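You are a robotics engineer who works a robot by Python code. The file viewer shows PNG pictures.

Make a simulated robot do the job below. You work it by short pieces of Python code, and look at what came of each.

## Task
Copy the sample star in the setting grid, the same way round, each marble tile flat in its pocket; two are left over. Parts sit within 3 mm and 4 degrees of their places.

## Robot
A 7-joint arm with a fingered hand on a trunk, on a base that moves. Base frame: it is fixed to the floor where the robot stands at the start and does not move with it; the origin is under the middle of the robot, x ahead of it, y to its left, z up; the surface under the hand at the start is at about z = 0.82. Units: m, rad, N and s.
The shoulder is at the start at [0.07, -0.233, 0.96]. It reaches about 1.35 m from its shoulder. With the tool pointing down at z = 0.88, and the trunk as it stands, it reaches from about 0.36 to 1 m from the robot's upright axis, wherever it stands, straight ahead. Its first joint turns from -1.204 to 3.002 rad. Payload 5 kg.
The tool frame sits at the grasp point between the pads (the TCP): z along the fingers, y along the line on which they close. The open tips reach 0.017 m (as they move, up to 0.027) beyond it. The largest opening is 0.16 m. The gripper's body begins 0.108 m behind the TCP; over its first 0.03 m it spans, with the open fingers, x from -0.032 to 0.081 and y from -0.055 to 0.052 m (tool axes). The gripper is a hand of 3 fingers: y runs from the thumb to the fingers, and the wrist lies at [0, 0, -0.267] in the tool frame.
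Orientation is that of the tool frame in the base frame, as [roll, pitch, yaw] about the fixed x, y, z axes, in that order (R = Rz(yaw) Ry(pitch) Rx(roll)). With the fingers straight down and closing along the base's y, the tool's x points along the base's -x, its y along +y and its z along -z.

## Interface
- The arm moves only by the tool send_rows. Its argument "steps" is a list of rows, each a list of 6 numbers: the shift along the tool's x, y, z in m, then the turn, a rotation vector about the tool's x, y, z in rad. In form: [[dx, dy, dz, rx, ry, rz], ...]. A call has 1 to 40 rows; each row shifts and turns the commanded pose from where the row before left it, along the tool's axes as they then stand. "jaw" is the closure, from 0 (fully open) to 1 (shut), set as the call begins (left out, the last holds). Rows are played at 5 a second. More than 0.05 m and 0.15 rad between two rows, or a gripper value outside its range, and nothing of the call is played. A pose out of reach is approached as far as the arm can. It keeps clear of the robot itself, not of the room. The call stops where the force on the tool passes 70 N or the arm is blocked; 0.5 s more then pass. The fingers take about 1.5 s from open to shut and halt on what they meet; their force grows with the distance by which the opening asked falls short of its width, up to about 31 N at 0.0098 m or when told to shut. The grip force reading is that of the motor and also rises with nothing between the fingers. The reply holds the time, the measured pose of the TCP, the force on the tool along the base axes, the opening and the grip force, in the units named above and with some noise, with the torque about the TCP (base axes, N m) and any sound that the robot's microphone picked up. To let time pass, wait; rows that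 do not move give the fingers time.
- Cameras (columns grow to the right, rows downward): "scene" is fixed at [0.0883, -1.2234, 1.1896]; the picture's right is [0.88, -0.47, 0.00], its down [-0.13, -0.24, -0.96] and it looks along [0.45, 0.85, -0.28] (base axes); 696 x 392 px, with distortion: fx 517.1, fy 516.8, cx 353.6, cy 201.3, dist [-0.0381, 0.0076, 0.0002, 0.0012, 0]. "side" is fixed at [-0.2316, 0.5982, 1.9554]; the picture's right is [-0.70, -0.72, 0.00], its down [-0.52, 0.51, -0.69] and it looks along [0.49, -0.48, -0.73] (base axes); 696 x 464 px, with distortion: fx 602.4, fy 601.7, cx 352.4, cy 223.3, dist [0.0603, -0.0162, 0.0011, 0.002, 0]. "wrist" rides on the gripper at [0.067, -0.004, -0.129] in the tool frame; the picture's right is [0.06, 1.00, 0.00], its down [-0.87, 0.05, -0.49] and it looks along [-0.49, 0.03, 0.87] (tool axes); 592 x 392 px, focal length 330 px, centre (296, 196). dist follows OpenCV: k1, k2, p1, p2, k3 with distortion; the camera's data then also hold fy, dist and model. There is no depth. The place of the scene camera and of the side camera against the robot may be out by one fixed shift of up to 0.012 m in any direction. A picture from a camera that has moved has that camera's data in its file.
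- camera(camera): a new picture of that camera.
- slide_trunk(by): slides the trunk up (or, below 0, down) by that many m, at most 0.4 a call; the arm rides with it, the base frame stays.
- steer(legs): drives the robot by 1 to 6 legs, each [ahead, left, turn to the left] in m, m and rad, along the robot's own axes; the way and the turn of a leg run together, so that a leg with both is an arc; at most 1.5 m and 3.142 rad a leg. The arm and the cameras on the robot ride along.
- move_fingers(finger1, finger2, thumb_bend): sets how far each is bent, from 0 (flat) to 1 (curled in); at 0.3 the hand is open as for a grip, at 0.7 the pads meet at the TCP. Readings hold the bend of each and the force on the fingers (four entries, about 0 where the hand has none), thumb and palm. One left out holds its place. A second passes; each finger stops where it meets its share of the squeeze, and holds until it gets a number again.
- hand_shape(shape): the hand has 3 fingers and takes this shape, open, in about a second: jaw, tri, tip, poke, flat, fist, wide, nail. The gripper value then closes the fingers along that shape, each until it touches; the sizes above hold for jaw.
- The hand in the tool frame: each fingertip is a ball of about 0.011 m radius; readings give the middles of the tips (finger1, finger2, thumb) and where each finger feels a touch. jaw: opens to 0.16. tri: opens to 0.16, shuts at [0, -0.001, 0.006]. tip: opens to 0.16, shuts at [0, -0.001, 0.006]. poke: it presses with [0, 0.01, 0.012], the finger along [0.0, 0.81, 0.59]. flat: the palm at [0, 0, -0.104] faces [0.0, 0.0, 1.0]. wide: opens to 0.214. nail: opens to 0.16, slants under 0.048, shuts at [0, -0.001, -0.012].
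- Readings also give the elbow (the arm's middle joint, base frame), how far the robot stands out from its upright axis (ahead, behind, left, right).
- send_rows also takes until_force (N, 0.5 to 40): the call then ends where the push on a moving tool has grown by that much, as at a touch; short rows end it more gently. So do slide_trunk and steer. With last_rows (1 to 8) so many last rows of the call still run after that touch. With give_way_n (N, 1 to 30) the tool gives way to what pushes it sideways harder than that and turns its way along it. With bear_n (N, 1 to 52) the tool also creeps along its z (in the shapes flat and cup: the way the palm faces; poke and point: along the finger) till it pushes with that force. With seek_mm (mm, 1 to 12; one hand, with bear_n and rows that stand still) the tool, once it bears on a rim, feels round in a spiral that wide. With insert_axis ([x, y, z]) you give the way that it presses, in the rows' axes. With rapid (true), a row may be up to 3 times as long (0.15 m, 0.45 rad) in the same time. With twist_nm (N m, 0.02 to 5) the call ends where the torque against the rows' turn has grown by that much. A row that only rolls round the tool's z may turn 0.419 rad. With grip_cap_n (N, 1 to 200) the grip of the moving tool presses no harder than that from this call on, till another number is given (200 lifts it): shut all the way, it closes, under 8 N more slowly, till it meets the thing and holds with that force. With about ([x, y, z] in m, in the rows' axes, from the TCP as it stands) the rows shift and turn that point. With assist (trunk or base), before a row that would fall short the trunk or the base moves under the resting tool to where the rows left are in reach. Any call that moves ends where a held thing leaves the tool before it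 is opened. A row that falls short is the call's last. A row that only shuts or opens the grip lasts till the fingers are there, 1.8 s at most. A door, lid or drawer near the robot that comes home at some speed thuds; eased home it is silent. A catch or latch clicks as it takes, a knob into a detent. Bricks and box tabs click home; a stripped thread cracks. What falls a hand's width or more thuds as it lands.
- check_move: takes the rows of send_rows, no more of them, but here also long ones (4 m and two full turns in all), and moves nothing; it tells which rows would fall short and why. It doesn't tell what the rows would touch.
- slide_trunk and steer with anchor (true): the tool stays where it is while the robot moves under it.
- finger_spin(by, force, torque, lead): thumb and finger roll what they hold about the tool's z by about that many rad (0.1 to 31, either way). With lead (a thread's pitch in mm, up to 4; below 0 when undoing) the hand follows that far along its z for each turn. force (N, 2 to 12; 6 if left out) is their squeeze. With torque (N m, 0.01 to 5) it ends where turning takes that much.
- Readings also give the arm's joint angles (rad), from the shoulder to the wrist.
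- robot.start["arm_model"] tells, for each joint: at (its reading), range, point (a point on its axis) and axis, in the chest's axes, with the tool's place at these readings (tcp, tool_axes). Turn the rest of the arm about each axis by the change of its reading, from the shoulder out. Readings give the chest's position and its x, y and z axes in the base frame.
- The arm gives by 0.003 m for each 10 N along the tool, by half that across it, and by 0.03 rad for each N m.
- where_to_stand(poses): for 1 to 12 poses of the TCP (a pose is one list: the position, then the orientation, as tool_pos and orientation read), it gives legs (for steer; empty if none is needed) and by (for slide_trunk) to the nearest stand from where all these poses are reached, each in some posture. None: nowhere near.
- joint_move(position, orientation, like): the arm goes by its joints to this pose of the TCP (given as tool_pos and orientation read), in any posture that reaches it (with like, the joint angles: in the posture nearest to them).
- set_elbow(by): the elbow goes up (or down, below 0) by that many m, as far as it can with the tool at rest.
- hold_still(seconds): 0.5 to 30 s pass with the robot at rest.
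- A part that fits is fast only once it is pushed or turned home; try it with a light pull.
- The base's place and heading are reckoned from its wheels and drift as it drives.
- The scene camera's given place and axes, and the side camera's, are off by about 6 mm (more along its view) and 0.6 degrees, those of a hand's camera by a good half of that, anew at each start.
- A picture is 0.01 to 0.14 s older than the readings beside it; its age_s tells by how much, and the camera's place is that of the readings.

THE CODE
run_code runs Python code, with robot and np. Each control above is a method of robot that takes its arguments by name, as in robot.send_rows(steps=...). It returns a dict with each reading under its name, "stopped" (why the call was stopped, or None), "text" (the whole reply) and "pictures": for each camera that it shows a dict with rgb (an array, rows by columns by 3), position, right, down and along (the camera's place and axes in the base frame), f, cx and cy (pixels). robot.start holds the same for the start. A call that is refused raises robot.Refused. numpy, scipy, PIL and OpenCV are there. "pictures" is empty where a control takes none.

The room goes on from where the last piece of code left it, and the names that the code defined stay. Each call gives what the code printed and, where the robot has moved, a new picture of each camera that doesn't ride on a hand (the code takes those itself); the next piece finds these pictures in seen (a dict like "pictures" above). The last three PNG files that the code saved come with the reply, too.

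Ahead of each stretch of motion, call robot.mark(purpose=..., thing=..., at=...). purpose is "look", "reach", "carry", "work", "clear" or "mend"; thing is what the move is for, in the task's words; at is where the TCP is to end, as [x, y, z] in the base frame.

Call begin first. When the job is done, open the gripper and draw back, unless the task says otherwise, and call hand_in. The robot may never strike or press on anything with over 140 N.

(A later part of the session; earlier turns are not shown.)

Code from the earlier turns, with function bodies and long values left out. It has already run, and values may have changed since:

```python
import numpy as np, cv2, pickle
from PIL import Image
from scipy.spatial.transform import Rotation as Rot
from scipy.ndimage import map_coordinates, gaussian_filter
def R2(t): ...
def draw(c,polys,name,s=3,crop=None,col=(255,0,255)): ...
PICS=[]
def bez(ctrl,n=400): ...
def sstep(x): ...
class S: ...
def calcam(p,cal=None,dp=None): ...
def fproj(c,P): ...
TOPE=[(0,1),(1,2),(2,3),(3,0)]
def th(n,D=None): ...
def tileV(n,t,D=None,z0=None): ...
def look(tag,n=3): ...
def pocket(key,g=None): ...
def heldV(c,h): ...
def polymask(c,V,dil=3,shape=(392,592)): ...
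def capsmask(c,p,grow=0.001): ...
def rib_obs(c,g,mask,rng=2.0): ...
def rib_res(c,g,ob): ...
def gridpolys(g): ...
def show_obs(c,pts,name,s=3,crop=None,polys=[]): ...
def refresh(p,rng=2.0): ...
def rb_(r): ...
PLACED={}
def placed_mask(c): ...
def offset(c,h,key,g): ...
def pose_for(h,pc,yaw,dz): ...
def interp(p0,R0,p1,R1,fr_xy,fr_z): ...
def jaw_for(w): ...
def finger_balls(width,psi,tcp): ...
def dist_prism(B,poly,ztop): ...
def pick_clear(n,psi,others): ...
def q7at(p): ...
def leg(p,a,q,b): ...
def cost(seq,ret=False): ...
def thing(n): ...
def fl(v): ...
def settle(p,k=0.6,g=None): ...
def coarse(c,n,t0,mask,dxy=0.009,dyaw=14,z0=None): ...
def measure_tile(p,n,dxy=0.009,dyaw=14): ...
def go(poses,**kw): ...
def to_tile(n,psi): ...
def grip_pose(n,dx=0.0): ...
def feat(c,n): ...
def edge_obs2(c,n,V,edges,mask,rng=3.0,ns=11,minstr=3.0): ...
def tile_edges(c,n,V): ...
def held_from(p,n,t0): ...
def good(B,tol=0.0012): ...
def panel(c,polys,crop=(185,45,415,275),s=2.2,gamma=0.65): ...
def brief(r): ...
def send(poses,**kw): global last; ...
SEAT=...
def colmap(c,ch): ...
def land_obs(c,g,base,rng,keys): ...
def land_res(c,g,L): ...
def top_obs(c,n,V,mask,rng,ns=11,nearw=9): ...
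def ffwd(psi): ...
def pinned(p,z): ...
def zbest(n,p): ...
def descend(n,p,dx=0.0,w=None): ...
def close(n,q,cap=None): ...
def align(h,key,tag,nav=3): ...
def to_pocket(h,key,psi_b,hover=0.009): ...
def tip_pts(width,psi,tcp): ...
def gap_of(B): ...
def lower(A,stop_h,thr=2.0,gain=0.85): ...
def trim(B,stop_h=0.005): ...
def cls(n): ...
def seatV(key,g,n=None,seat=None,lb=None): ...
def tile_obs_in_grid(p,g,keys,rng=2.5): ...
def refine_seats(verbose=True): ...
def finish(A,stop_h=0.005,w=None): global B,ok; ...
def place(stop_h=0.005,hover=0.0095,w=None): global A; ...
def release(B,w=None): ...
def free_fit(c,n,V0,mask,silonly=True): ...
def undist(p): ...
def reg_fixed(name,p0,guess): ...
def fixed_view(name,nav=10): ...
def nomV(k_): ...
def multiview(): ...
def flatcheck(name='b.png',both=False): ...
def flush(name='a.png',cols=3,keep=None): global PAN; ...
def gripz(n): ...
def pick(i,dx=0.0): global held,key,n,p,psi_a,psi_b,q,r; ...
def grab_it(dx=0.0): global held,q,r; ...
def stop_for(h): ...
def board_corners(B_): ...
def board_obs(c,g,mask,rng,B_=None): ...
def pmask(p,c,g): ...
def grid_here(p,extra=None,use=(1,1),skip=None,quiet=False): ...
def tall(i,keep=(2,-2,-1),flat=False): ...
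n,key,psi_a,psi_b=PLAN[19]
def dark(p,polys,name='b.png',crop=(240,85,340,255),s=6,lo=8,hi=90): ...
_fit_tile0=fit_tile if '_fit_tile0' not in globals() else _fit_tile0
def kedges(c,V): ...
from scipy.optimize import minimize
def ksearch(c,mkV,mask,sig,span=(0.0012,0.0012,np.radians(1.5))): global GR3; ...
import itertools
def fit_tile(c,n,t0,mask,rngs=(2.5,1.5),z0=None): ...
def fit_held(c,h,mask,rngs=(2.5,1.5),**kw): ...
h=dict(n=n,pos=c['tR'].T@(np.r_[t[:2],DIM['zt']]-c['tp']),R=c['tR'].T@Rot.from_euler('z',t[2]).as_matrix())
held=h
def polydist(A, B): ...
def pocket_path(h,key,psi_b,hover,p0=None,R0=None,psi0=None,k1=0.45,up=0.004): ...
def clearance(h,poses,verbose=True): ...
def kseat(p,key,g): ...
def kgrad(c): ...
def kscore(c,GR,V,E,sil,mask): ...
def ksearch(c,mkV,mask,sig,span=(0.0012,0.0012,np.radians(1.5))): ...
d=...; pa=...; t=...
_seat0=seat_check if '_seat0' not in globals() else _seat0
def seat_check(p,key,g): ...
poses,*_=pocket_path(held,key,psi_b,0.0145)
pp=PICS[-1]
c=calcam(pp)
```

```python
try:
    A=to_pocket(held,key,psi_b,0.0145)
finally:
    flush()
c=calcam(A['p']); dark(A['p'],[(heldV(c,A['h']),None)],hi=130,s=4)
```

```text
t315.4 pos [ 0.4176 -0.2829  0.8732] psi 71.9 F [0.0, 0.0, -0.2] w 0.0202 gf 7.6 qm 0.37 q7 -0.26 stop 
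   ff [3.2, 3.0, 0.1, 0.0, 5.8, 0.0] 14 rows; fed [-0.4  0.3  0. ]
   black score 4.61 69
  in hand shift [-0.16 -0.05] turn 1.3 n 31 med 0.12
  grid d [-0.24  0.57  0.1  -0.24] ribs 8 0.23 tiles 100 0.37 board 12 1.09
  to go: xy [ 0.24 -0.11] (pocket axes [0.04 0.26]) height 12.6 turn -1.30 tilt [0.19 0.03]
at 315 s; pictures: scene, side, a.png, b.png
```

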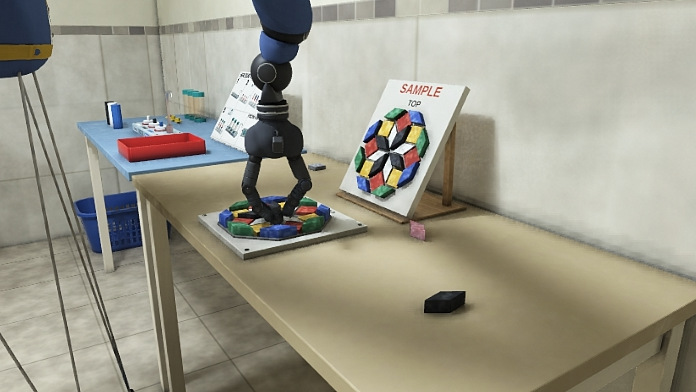

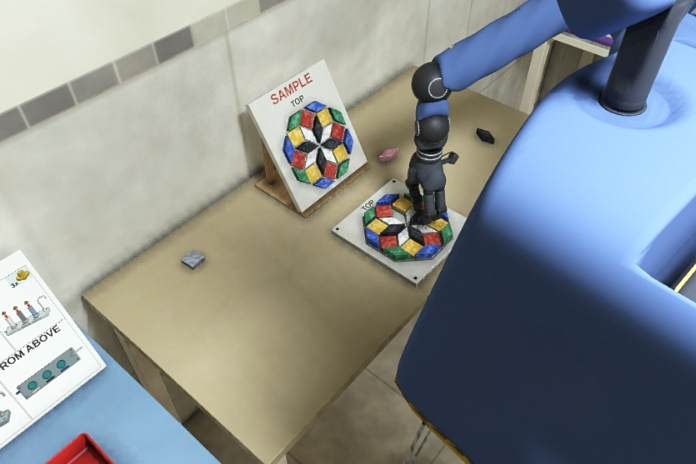

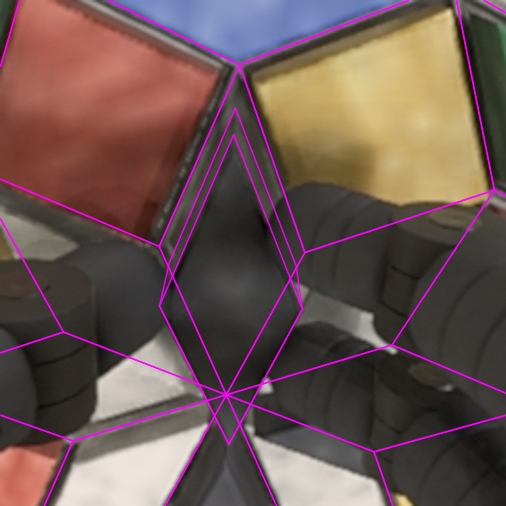

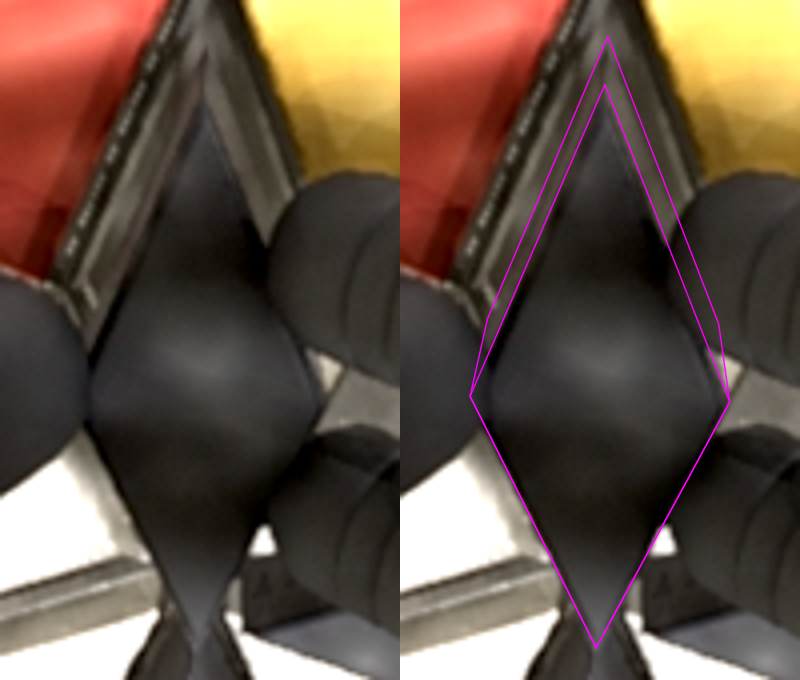

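```python
A['h0']=A['h']
try:
    finish(A,stop_for(held)+0.0001)
finally:
    flush()
pp=PICS[-1]; c=calcam(pp); dark(pp,[(seatV(key,pp['g'],seat=SEAT[key]/0.8),None)],hi=130,s=4) if key in PLACED else None
```

```text
t317.0 pos [ 0.4203 -0.2837  0.8674] psi 70.7 F [0.1, 1.0, -0.7] w 0.0202 gf 7.4 qm 0.37 q7 -0.243 stop 
   ff [3.2, 3.1, 0.0, 0.0, 5.9, 0.0]
   black score 4.77 69
  in hand shift [ 0.02 -0.02] turn 0.04 n 31 med 0.15
  grid d [-0.59  0.93  0.52 -0.63] ribs 8 0.19 tiles 92 0.3 board 12 0.69
  to go: xy [-1.25  0.16] (pocket axes [ 0.21 -1.25]) height 6.8 turn -0.15 tilt [0.23 0.38]
  worst side 1.31
t317.5 pos [ 0.4182 -0.2833  0.8674] psi 70.7 F [-0.2, -0.4, -0.4] w 0.0202 gf 7.5 qm 0.37 q7 -0.243 stop 
   black score 4.39 69
  in hand shift [ 0.01 -0.03] turn 0.14 n 27 med 0.11
  grid d [ 0.25 -1.04 -0.85  0.73] ribs 8 0.22 tiles 97 0.38 board 12 0.64
  to go: xy [-0.41  0.32] (pocket axes [-0.19 -0.48]) height 7.2 turn -0.21 tilt [0.2  0.37]
  worst side 0.63
t318.5 pos [ 0.4177 -0.2823  0.8671] psi 70.7 F [0.8, -0.1, 0.1] w 0.0292 gf 0.1 qm 0.37 q7 -0.241 stop 
   ff [0.0, 0.1, 0.0, 0.0, 0.0, 0.0]
  grid d [ 0.31 -0.01 -1.22  0.73] ribs 8 0.15 tiles 94 0.38 board 11 1.02
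  edge fit [-0.94  0.39] 0.73 42 0.2
  score fit [-0.64  0.34] 0.44 5.11
at 319 s; pictures: scene, side, a.png, b.png
```

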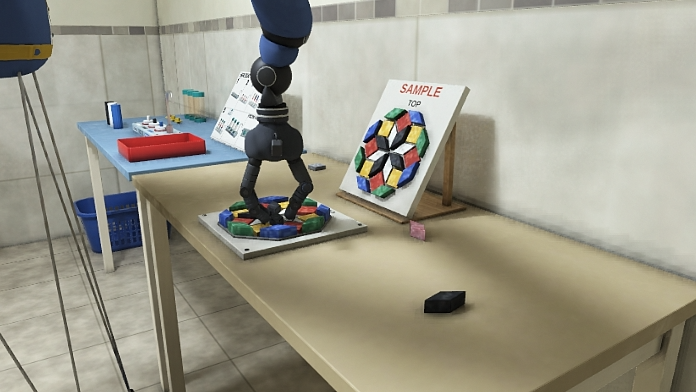

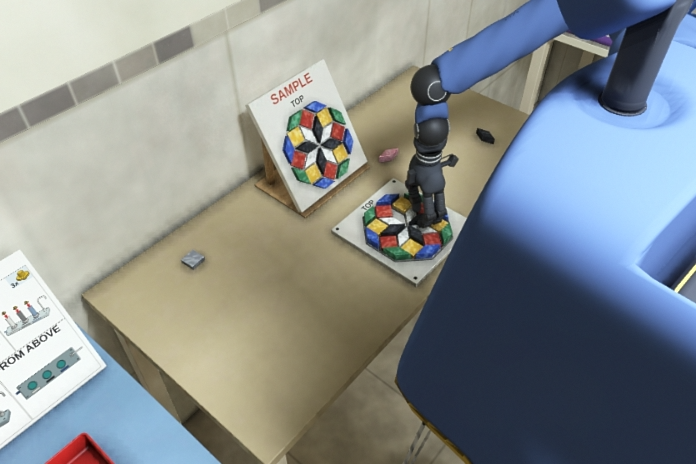

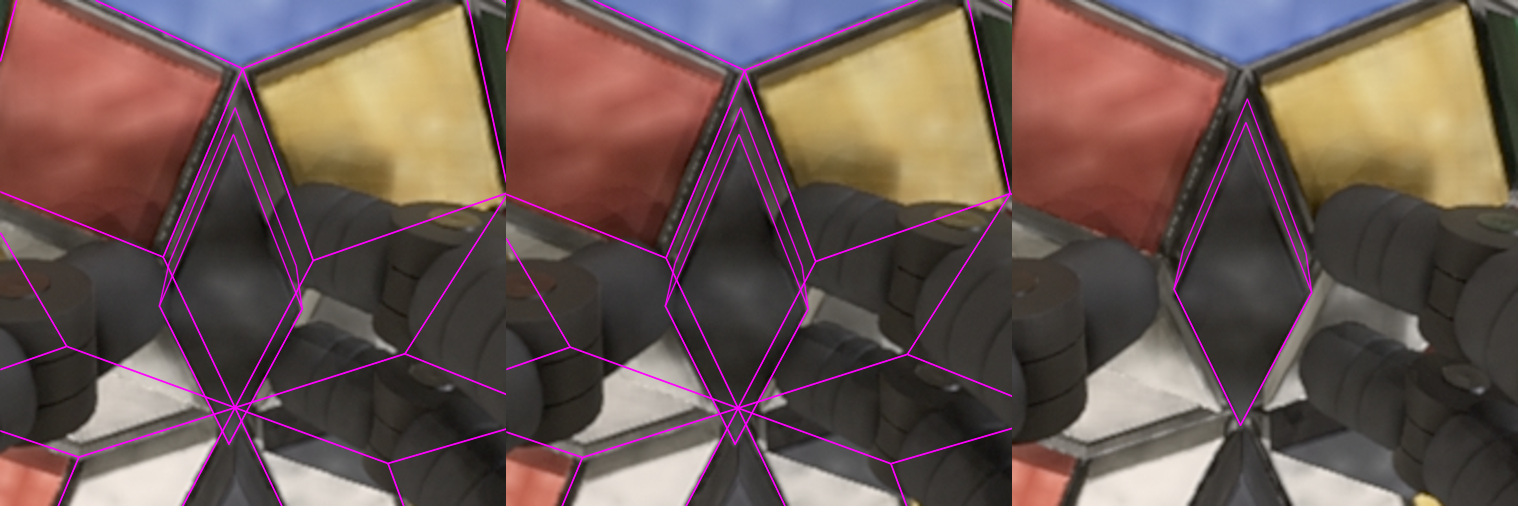

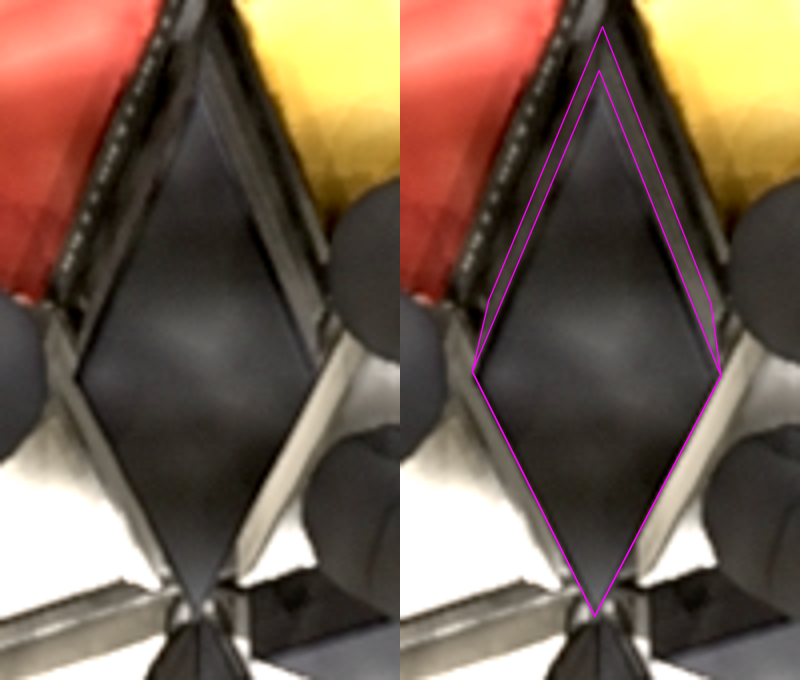

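```python
try:
    pick(22); flatcheck()
finally:
    flush()
poses,*_=pocket_path(held,key,psi_b,0.0145); clearance(held,poses)
pp=PICS[-1]; c=calcam(pp); dark(pp,[(heldV(c,held),None)],name='c.png',s=4)
```

```text
== k4 ('in', 7)
t321.9 pos [ 0.5231 -0.6916  0.8748] psi -5.8 F [-0.5, -0.1, -0.5] w 0.0294 gf 0.0 qm 0.40 q7 0.239 stop 
   cmd-cam [0.8 1.  1.6] 15 rows
   black refit [ 1.28 -0.53] 0.11 score 3.17 92
  k4: moved [-2.7 -1.7] mm 0.2 deg; n 41 rms 0.37
t323.5 pos [ 0.5203 -0.6938  0.8485] psi -5.8 F [-0.2, -0.3, 1.0] w 0.0368 gf 0.2 qm 0.44 q7 0.237 stop 
   black refit [2.02 0.05] 1.16 score 3.03 92
  k4: moved [0.3 0.9] mm 0.0 deg; n 41 rms 0.41
  tile in tool mm [-2.6  1.6 27.9] yaw 0.0
t325.8 pos [ 0.5199 -0.6936  0.8491] psi -5.8 F [-0.2, -0.3, 0.4] w 0.0205 gf 4.9 qm 0.45 q7 0.241 stop 
   ff [1.7, 2.3, 0.1, 0.1, 4.2, 0.0] touch [[0.0113, 0.0116, 0.0065], [-0.0117, 0.013, 0.0058], [-0.0022, -0.0116, 0.0059]] mean F [-0.2, -0.17, 0.14]
   black refit [1.71 0.03] 1.22 score 3.02 78
  held mm [-2.3  1.6 28. ] yaw 0.1 n 33 rms 0.48
0 [ 521. -694.  855.] clear 336.0 to g3 (dz -26.3, dxy 336.0)
1 [ 521. -693.  873.] clear 335.4 to g3 (dz -8.4, dxy 335.4)
2 [ 519. -676.  894.] clear 318.7 to g3 (dz 12.4, dxy 318.5)
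3 [ 514. -640.  903.] clear 282.9 to g3 (dz 21.2, dxy 282.1)
4 [ 509. -595.  904.] clear 238.0 to g3 (dz 22.2, dxy 237.0)
5 [ 503. -550.  904.] clear 192.7 to g3 (dz 22.6, dxy 191.4)
6 [ 497. -504.  905.] clear 147.7 to g3 (dz 23.0, dxy 145.9)
7 [ 491. -459.  905.] clear 103.1 to g3 (dz 23.4, dxy 100.4)
8 [ 485. -413.  906.] clear 59.9 to g3 (dz 23.8, dxy 54.9)
9 [ 479. -368.  906.] clear 26.0 to g3 (dz 24.3, dxy 9.3)
10 [ 474. -323.  906.] clear 24.7 to g3 (dz 24.7, dxy -17.6)
11 [ 469. -287.  905.] clear 24.0 to k3 (dz 23.0, dxy 6.9)
12 [ 466. -261.  898.] clear 17.0 to k3 (dz 15.8, dxy 6.2)
13 [ 465. -257.  882.] clear 6.3 to k3 (dz 0.7, dxy 6.3)
14 [ 465. -257.  875.] clear 3.2 to w4 (dz 2.5, dxy 1.9)
at 326 s; pictures: scene, side, b.png, a.png, c.png
```

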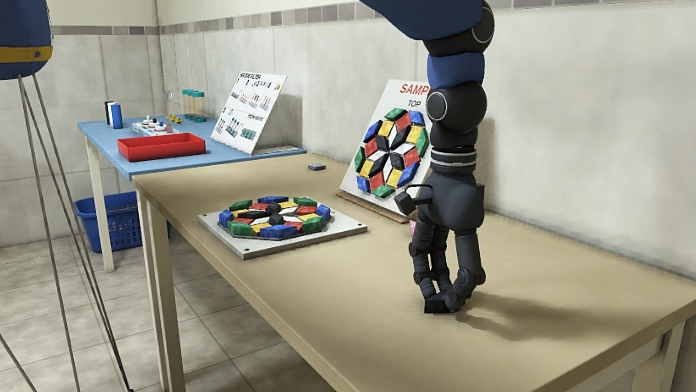

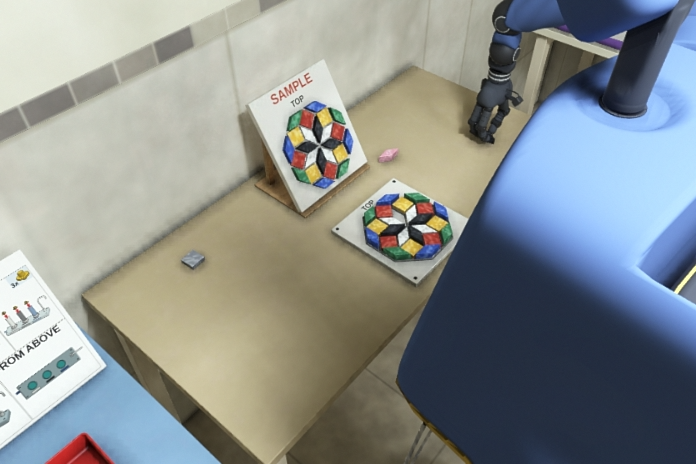

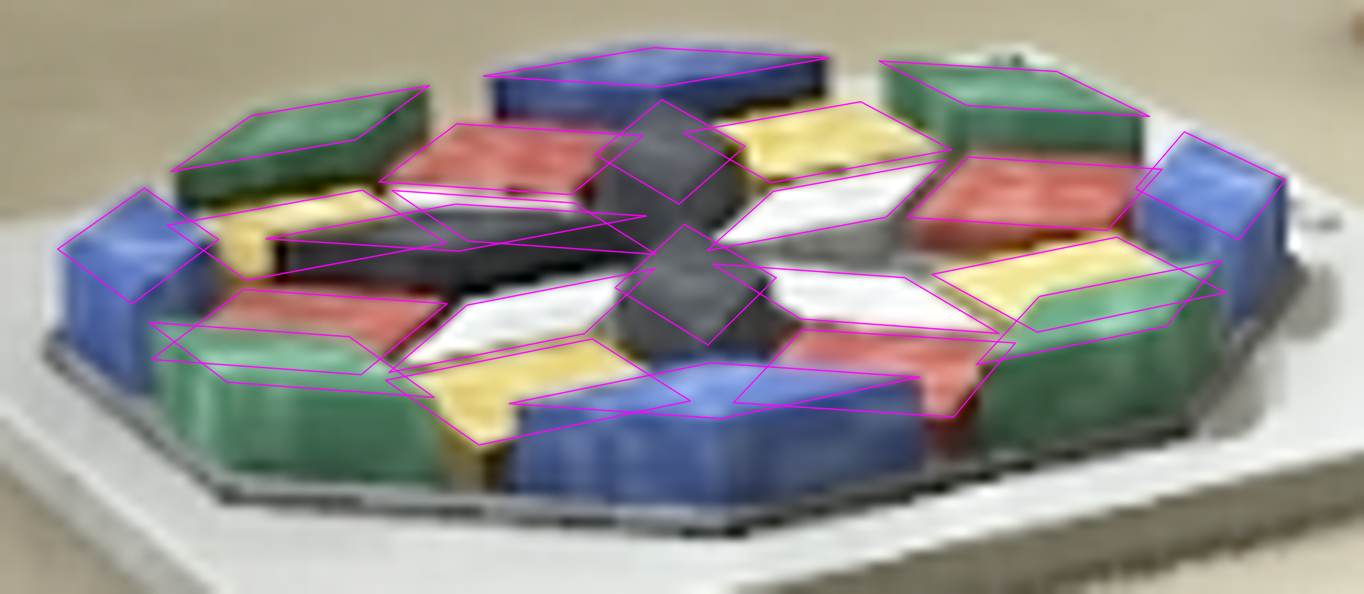

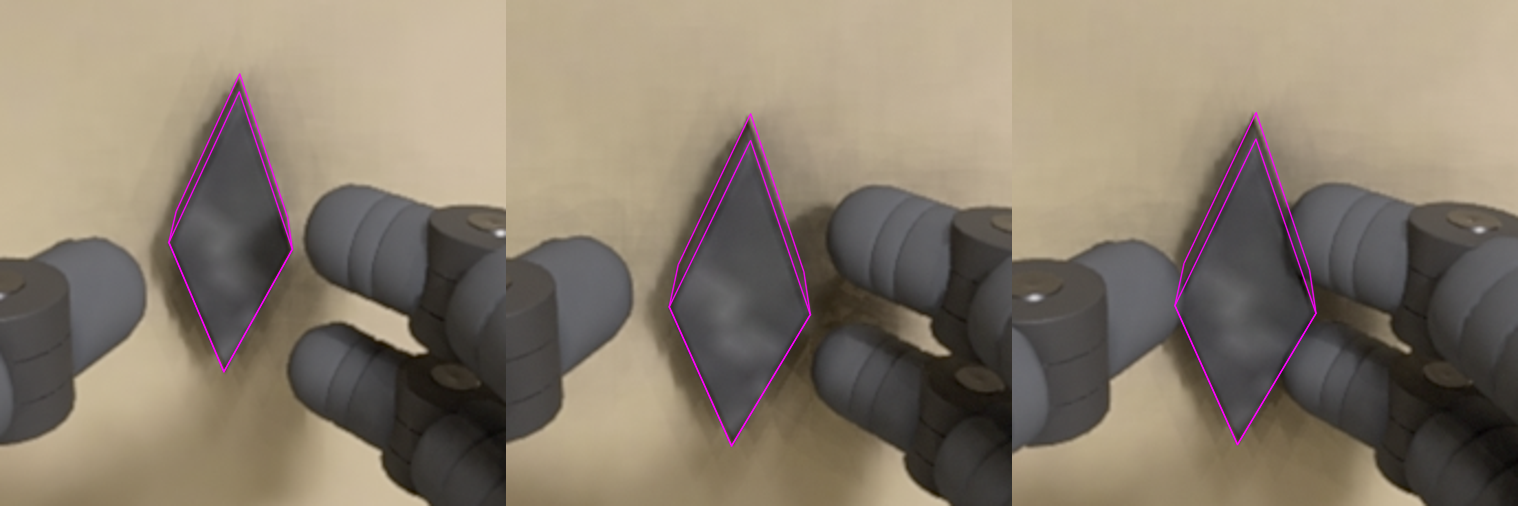

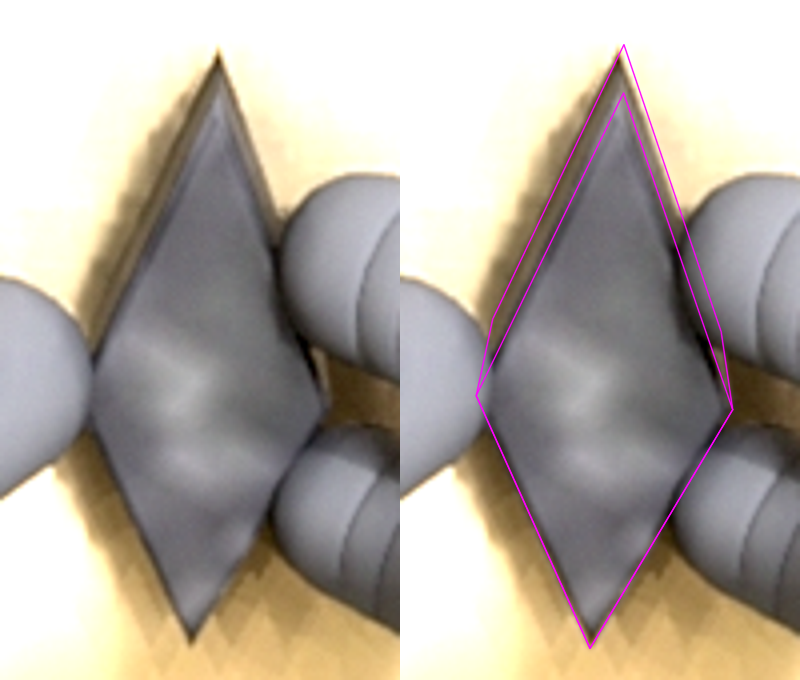

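```python
held=dict(held,R=held['R']@Rot.from_euler('z',np.radians(0.4)).as_matrix(),pos=held['pos']+[0,-0.0002,0])
try:
    A=to_pocket(held,key,psi_b,0.0145)
finally:
    flush()
c=calcam(A['p']); dark(A['p'],[(heldV(c,A['h']),None)],hi=130,s=5)
```

```text
t329.3 pos [ 0.4628 -0.2575  0.8759] psi -17.9 F [-0.1, -0.3, -1.2] w 0.0199 gf 7.1 qm 0.31 q7 1.319 stop 
   ff [2.2, 3.7, 0.1, 0.0, 5.5, 0.1] 15 rows; fed [-2.7 -0.7  0. ]
   black score 4.56 72
  in hand shift [0.52 0.2 ] turn 0.61 n 32 med 0.1
  grid d [-1.87  0.39  0.51 -0.29] ribs 0 None tiles 50 0.44 board 21 0.23
  to go: xy [2.91 0.85] (pocket axes [2.53 1.67]) height 14.6 turn -0.40 tilt [ 0.24 -0.31]
at 329 s; pictures: scene, side, a.png, b.png
```

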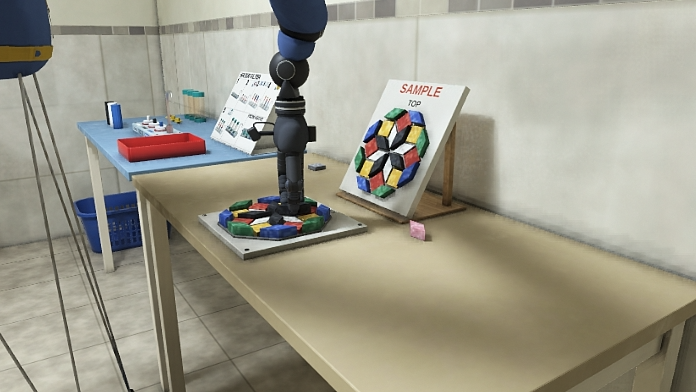

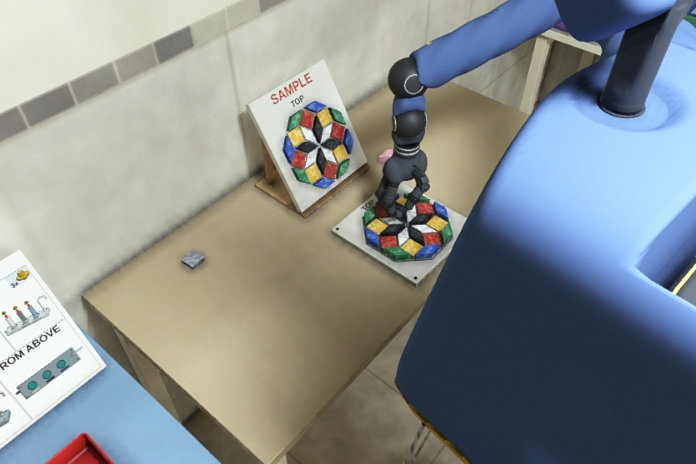

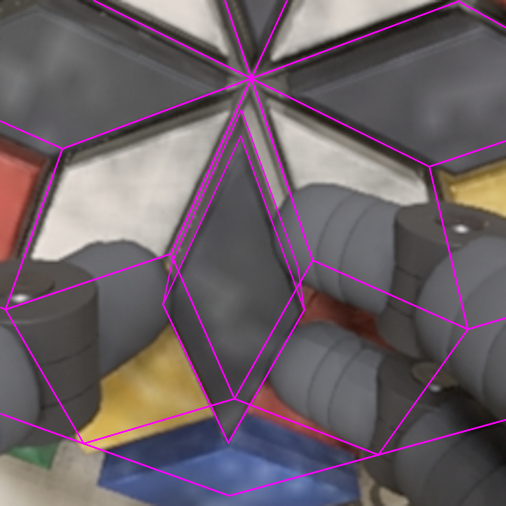

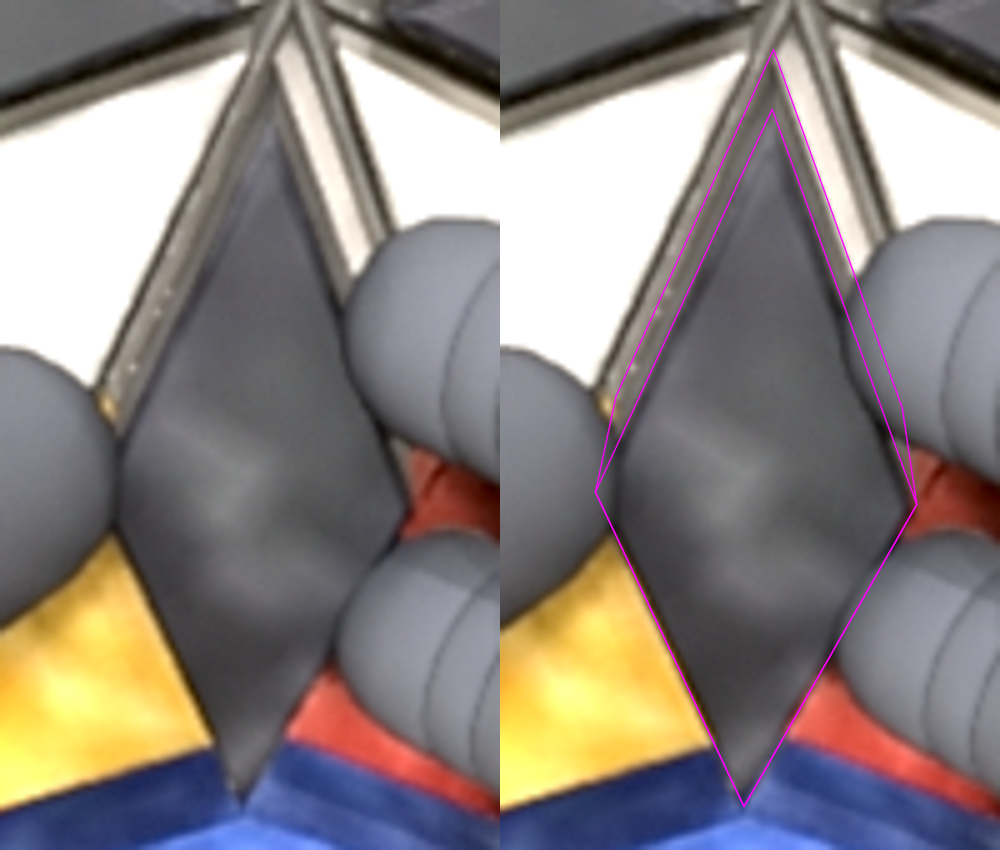

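```python
A['h0']=A['h']
try:
    finish(A,stop_for(held)+0.0006)
finally:
    flush()
pp=PICS[-1]; c=calcam(pp); dark(pp,[(seatV(key,pp['g'],seat=SEAT[key]/0.8),None)],hi=130,s=5) if key in PLACED else None
```

```text
t331.0 pos [ 0.4671 -0.2551  0.8669] psi -18.2 F [-0.3, 0.4, -0.3] w 0.0199 gf 6.7 qm 0.32 q7 1.319 stop 
   ff [2.1, 3.7, 0.0, 0.0, 5.5, 0.0]
   black score 4.51 72
  in hand shift [ 0.   -0.03] turn -0.0 n 31 med 0.09
  grid d [-2.55 -0.29  0.54 -0.21] ribs 0 None tiles 50 0.4 board 12 0.23
  to go: xy [-0.88 -0.47] (pocket axes [-0.7  -0.71]) height 4.4 turn -0.10 tilt [0.27 0.01]
  worst side 0.98
t332.2 pos [ 0.4671 -0.2552  0.8672] psi -18.2 F [0.4, 0.1, 0.6] w 0.028 gf 0.0 qm 0.32 q7 1.319 stop 
   ff [0.0, 0.0, 0.1, 0.0, 0.0, 0.0]
  grid d [-2.51 -0.21  0.99 -0.15] ribs 0 None tiles 52 0.41 board 15 0.23
  edge fit [-0.02 -0.27] 0.78 41 0.63
  score fit [1.11 0.42] -0.26 4.29
at 332 s; pictures: scene, side, a.png, b.png
```

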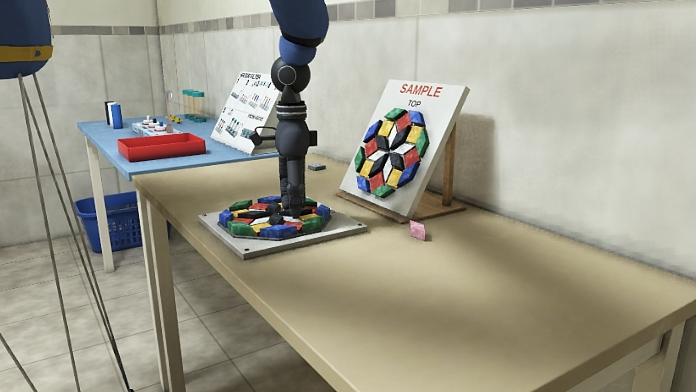

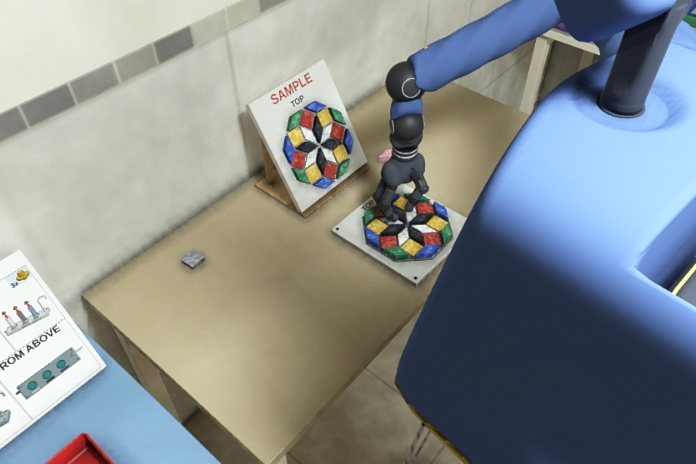

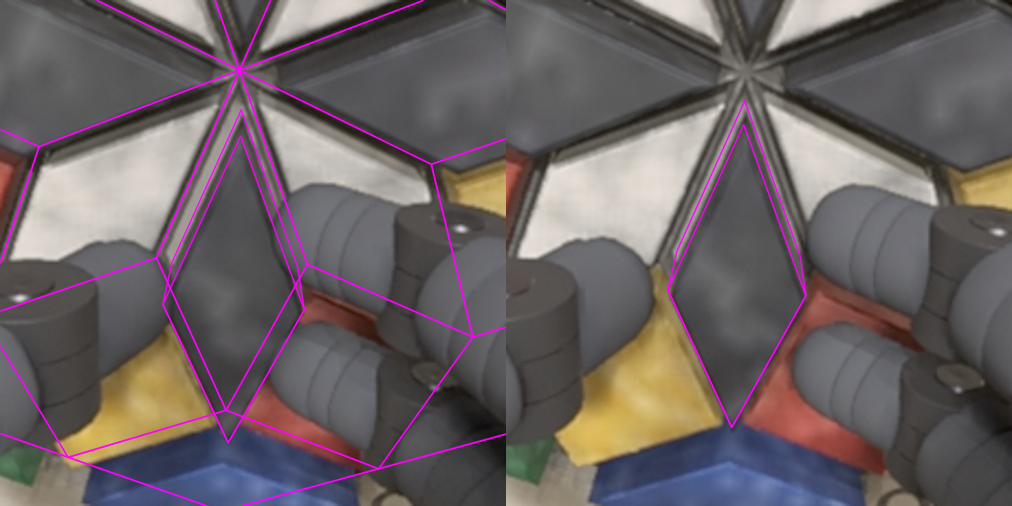

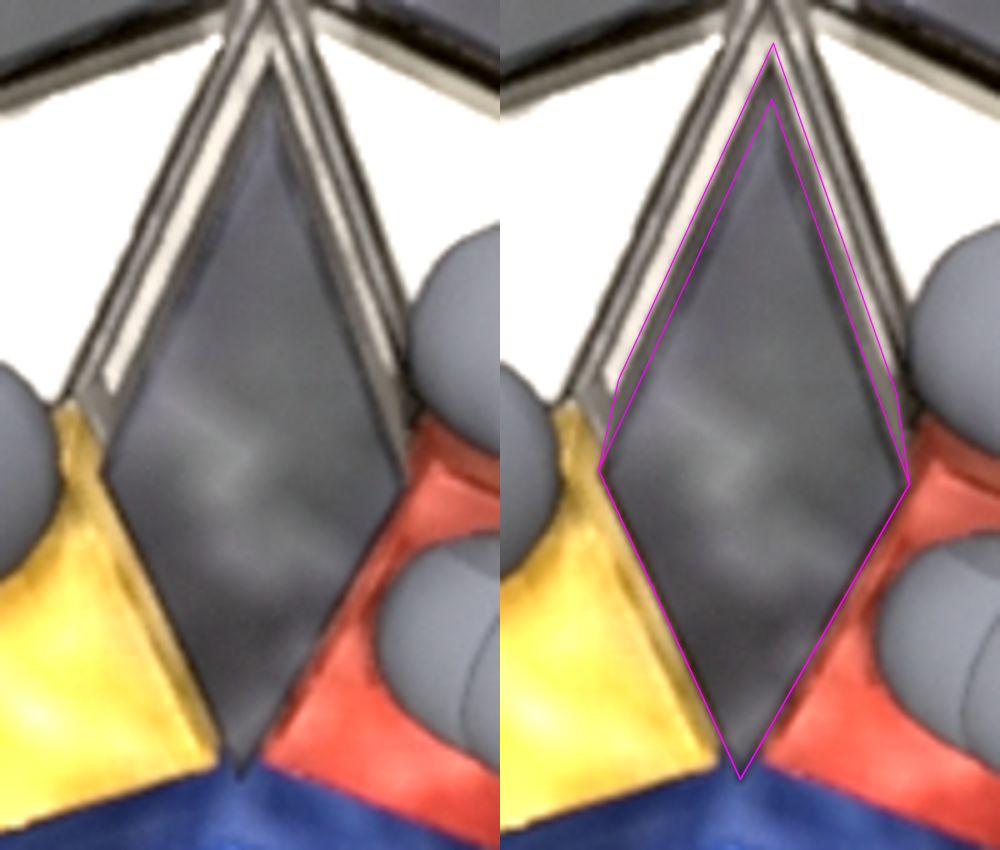

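```python
end=np.array([0.35,-0.22,1.01])
robot.mark(purpose='clear',thing='marble tiles in the setting grid',at=fl(end))
p0=S.p.copy()
r=go([(p0+[0,0,dz],S.R) for dz in (0.008,0.022,0.04)])
assert not r['stopped'],r['stopped']
p1=S.p.copy(); cv=bez([p1,np.r_[p1[:2],end[2]-0.01],end],200)
u=sstep(np.linspace(0,1,9)[1:]); poses=[(cv[int(round(x*199))],S.R) for x in u]
r=send(poses,jaw=0.0)
fin=look('final',4)
Image.fromarray(np.clip((fin['rgb']/255)**0.75*255,0,255).astype(np.uint8)).resize((1776,1176),Image.BICUBIC).save('a.png')
flatcheck()
print(len(PLACED),sorted(PLACED.items()))
```

```text
t333.3 pos [ 0.4667 -0.2552  0.9061] psi -18.2 F [1.1, 0.8, -0.2] w 0.0288 gf 0.1 qm 0.27 q7 1.36 stop 
t335.3 pos [ 0.3496 -0.2212  1.011 ] psi -18.2 F [0.8, 0.0, -0.1] w 0.1587 gf 0.1 qm 0.09 q7 1.682 stop 
24 [(('in', 0), 'w2'), (('in', 1), 'k1'), (('in', 2), 'w1'), (('in', 3), 'k2'), (('in', 4), 'w3'), (('in', 5), 'k3'), (('in', 6), 'w4'), (('in', 7), 'k4'), (('out', 0), 'g1'), (('out', 1), 'b2'), (('out', 2), 'g2'), (('out', 3), 'b4'), (('out', 4), 'g4'), (('out', 5), 'b3'), (('out', 6), 'g3'), (('out', 7), 'b1'), (('sq', 0), 'r2'), (('sq', 1), 'y3'), (('sq', 2), 'r1'), (('sq', 3), 'y2'), (('sq', 4), 'r4'), (('sq', 5), 'y4'), (('sq', 6), 'r3'), (('sq', 7), 'y1')]
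at 335 s; pictures: scene, side, a.png, b.png
```

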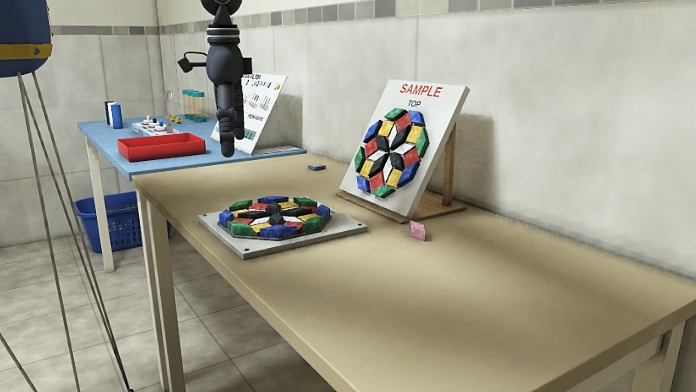

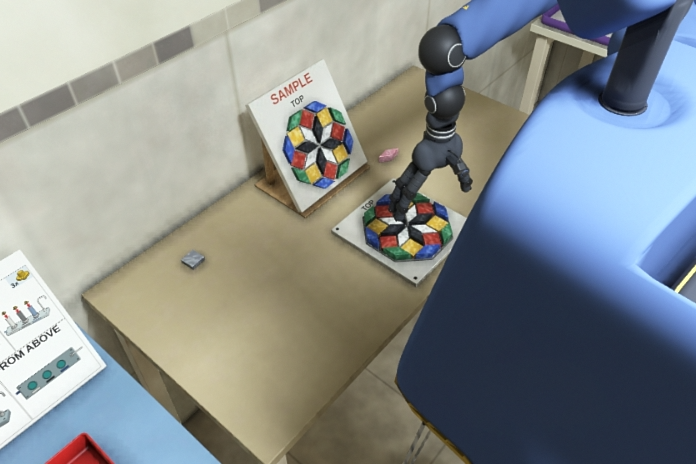

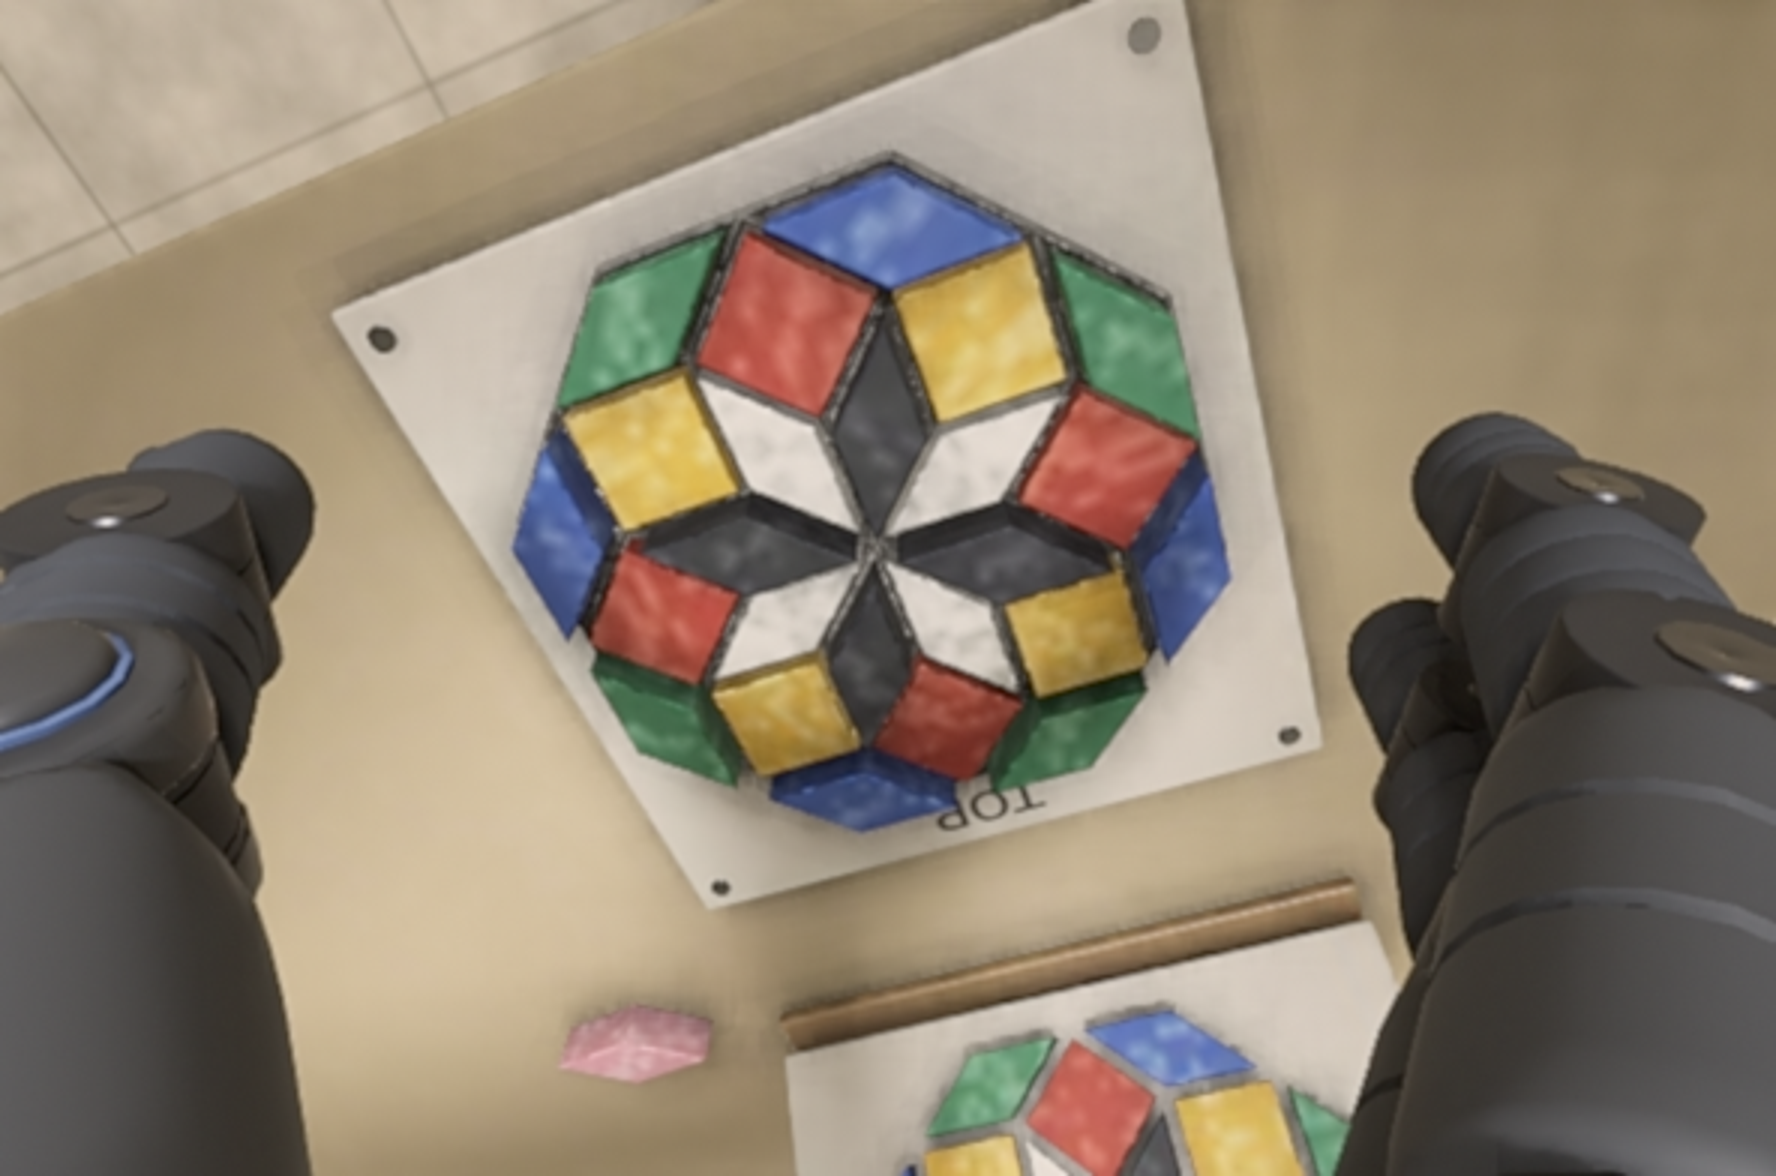

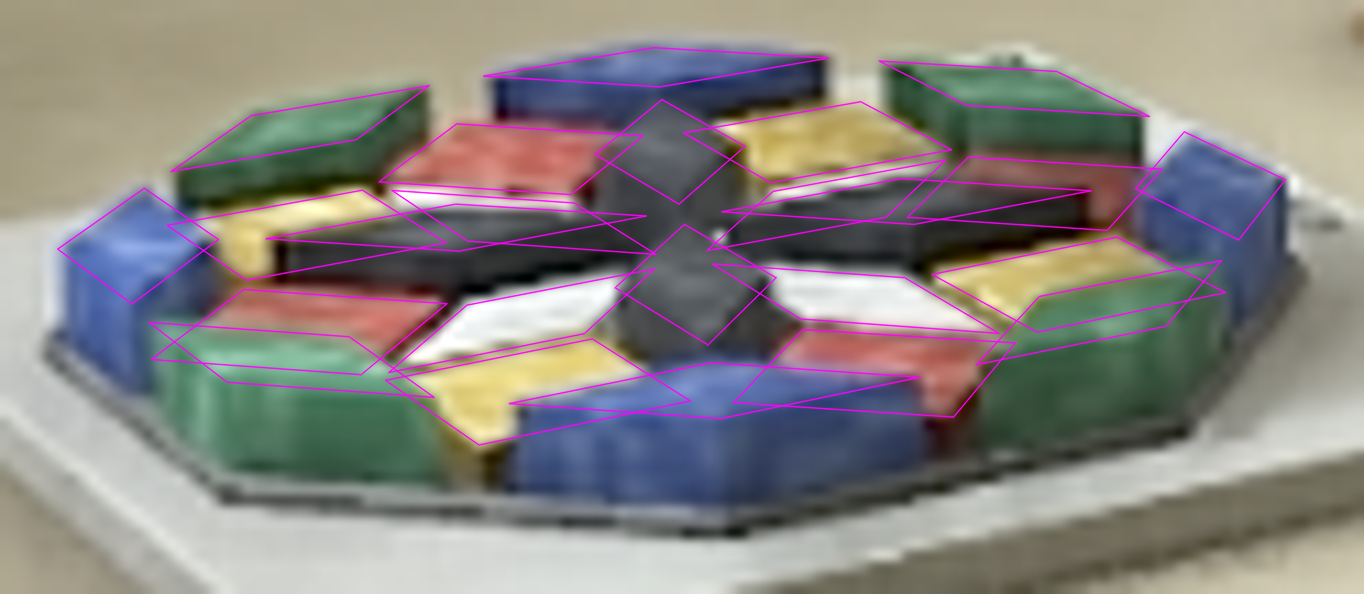

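```python
c=calcam(fin); fin.pop('placed',None); g=grid_here(fin)
mk0=capsmask(c,fin,0.002); res={}
for k_,n_ in sorted(PLACED.items()):
    mk=mk0.copy()
    for k2,n2 in PLACED.items():
        if k2!=k_ and th(n2)>th(n_)+0.003: mk=mk|polymask(c,seatV(k2,g)[:4],2)
    pc,pa=pocket(k_,g); t0=np.r_[pc[:2],pa]
    t,ob,e=_fit_tile0(c,n_,t0,mk,(2.0,1.5),g['z']); d=R2(-pa)@(t[:2]-pc[:2])
    print(k_,n_,'final view',(d*1000).round(1),round(np.degrees(t[2]-pa),1),'n',len(ob),'| close-up',(SEAT[k_][:2]*1000).round(1),round(np.degrees(SEAT[k_][2]),1))
d_=dict(c); d_['rgb']=np.clip(c['rgb']/255,0,1)**0.75*255
draw(d_,[(nomV(k_,g) if False else seatV(k_,g,seat=np.zeros(3))[:4],None) for k_ in PLACED],'a.png',5,(160,35,425,290))
# sample beside the star, both with TOP up
sd=np.mean([robot.camera(camera='side')['pictures']['side']['rgb'].astype(float) for i in range(4)],0)
A_=Image.fromarray(sd.astype(np.uint8)).crop((245,55,385,215)).resize((700,800),Image.BICUBIC).rotate(-25,Image.BICUBIC)
u=np.linspace(0.15,-0.15,800); X,Y=np.meshgrid(u,u,indexing='ij'); P=np.c_[X.ravel(),Y.ravel()]@R2(g['yaw']).T+[g['x'],g['y']]
q_=fproj(c,np.c_[P,np.full(len(P),g['z']+0.014)]).reshape(800,800,2).astype(np.float32)
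B_=cv2.remap(d_['rgb'].astype(np.float32),q_[...,0],q_[...,1],cv2.INTER_CUBIC).clip(0,255).astype(np.uint8)
Image.fromarray(np.hstack([np.array(A_),B_])).save('b.png')
```

```text
grid d [-1.48 -1.38 -1.28 -0.6 ] ribs 2 2.02 tiles 127 0.32 board 0 None
('in', 0) w2 final view [ 1.2 -0.7] 0.6 n 33 | close-up [-0.2 -0.4] -0.5
('in', 1) k1 final view [0.4 0.1] 0.5 n 44 | close-up [0.3 0.2] -0.2
('in', 2) w1 final view [0.6 0.3] -0.2 n 40 | close-up [-0.1  0.4] -0.8
('in', 3) k2 final view [0.  0.3] 1.8 n 44 | close-up [ 0.2 -0.3] 0.3
('in', 4) w3 final view [ 1.3 -0.3] 0.0 n 44 | close-up [ 1.1 -0.5] 0.4
('in', 5) k3 final view [-1.   0.5] 0.7 n 44 | close-up [-0.5  0.3] 0.4
('in', 6) w4 final view [0.6 0.2] -1.6 n 33 | close-up [-0.1  0.3] -0.8
('in', 7) k4 final view [1.6 0.4] 0.9 n 42 | close-up [0.9 0.3] -0.2
('out', 0) g1 final view [1.3 0.7] -0.4 n 44 | close-up [1.1 0.2] 0.0
('out', 1) b2 final view [ 0.1 -0.4] -0.5 n 44 | close-up [-0.1 -0.3] -0.2
('out', 2) g2 final view [-1.1 -0.2] 1.0 n 37 | close-up [-0.2  0. ] 0.0
('out', 3) b4 final view [-1.1  0.3] 0.8 n 27 | close-up [-1.2  0.3] 0.3
('out', 4) g4 final view [ 0.1 -0.2] -1.5 n 38 | close-up [-1.4  0.2] -0.3
('out', 5) b3 final view [ 0.5 -0.3] 0.7 n 44 | close-up [ 0.5 -0. ] 0.1
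('out', 6) g3 final view [0.2 0.1] -0.2 n 44 | close-up [-0.2 -0.1] -0.6
('out', 7) b1 final view [-0.7 -0. ] -0.7 n 43 | close-up [-0.  -0.2] 0.5
('sq', 0) r2 final view [ 0.1 -0.2] 0.2 n 33 | close-up [-1.2  0.6] -0.3
('sq', 1) y3 final view [ 0.4 -2.7] 0.6 n 33 | close-up [-0.1 -0.9] -0.3
('sq', 2) r1 final view [ 0.3 -0.8] -0.0 n 33 | close-up [0.9 0.3] -0.5
('sq', 3) y2 final view [-0.1  0.2] 0.1 n 34 | close-up [-0.5  0.4] 0.5
('sq', 4) r4 final view [-0.8  0.2] -0.2 n 40 | close-up [-0.7 -0. ] -0.3
('sq', 5) y4 final view [0.6 0.8] -0.7 n 44 | close-up [-1.3  0.5] 0.5
('sq', 6) r3 final view [ 2.2 -1. ] -0.3 n 33 | close-up [0.9 0. ] 0.8
('sq', 7) y1 final view [ 2.1 -1. ] 1.0 n 33 | close-up [0.7 0.6] 0.6
at 335 s; pictures: a.png, b.png
```

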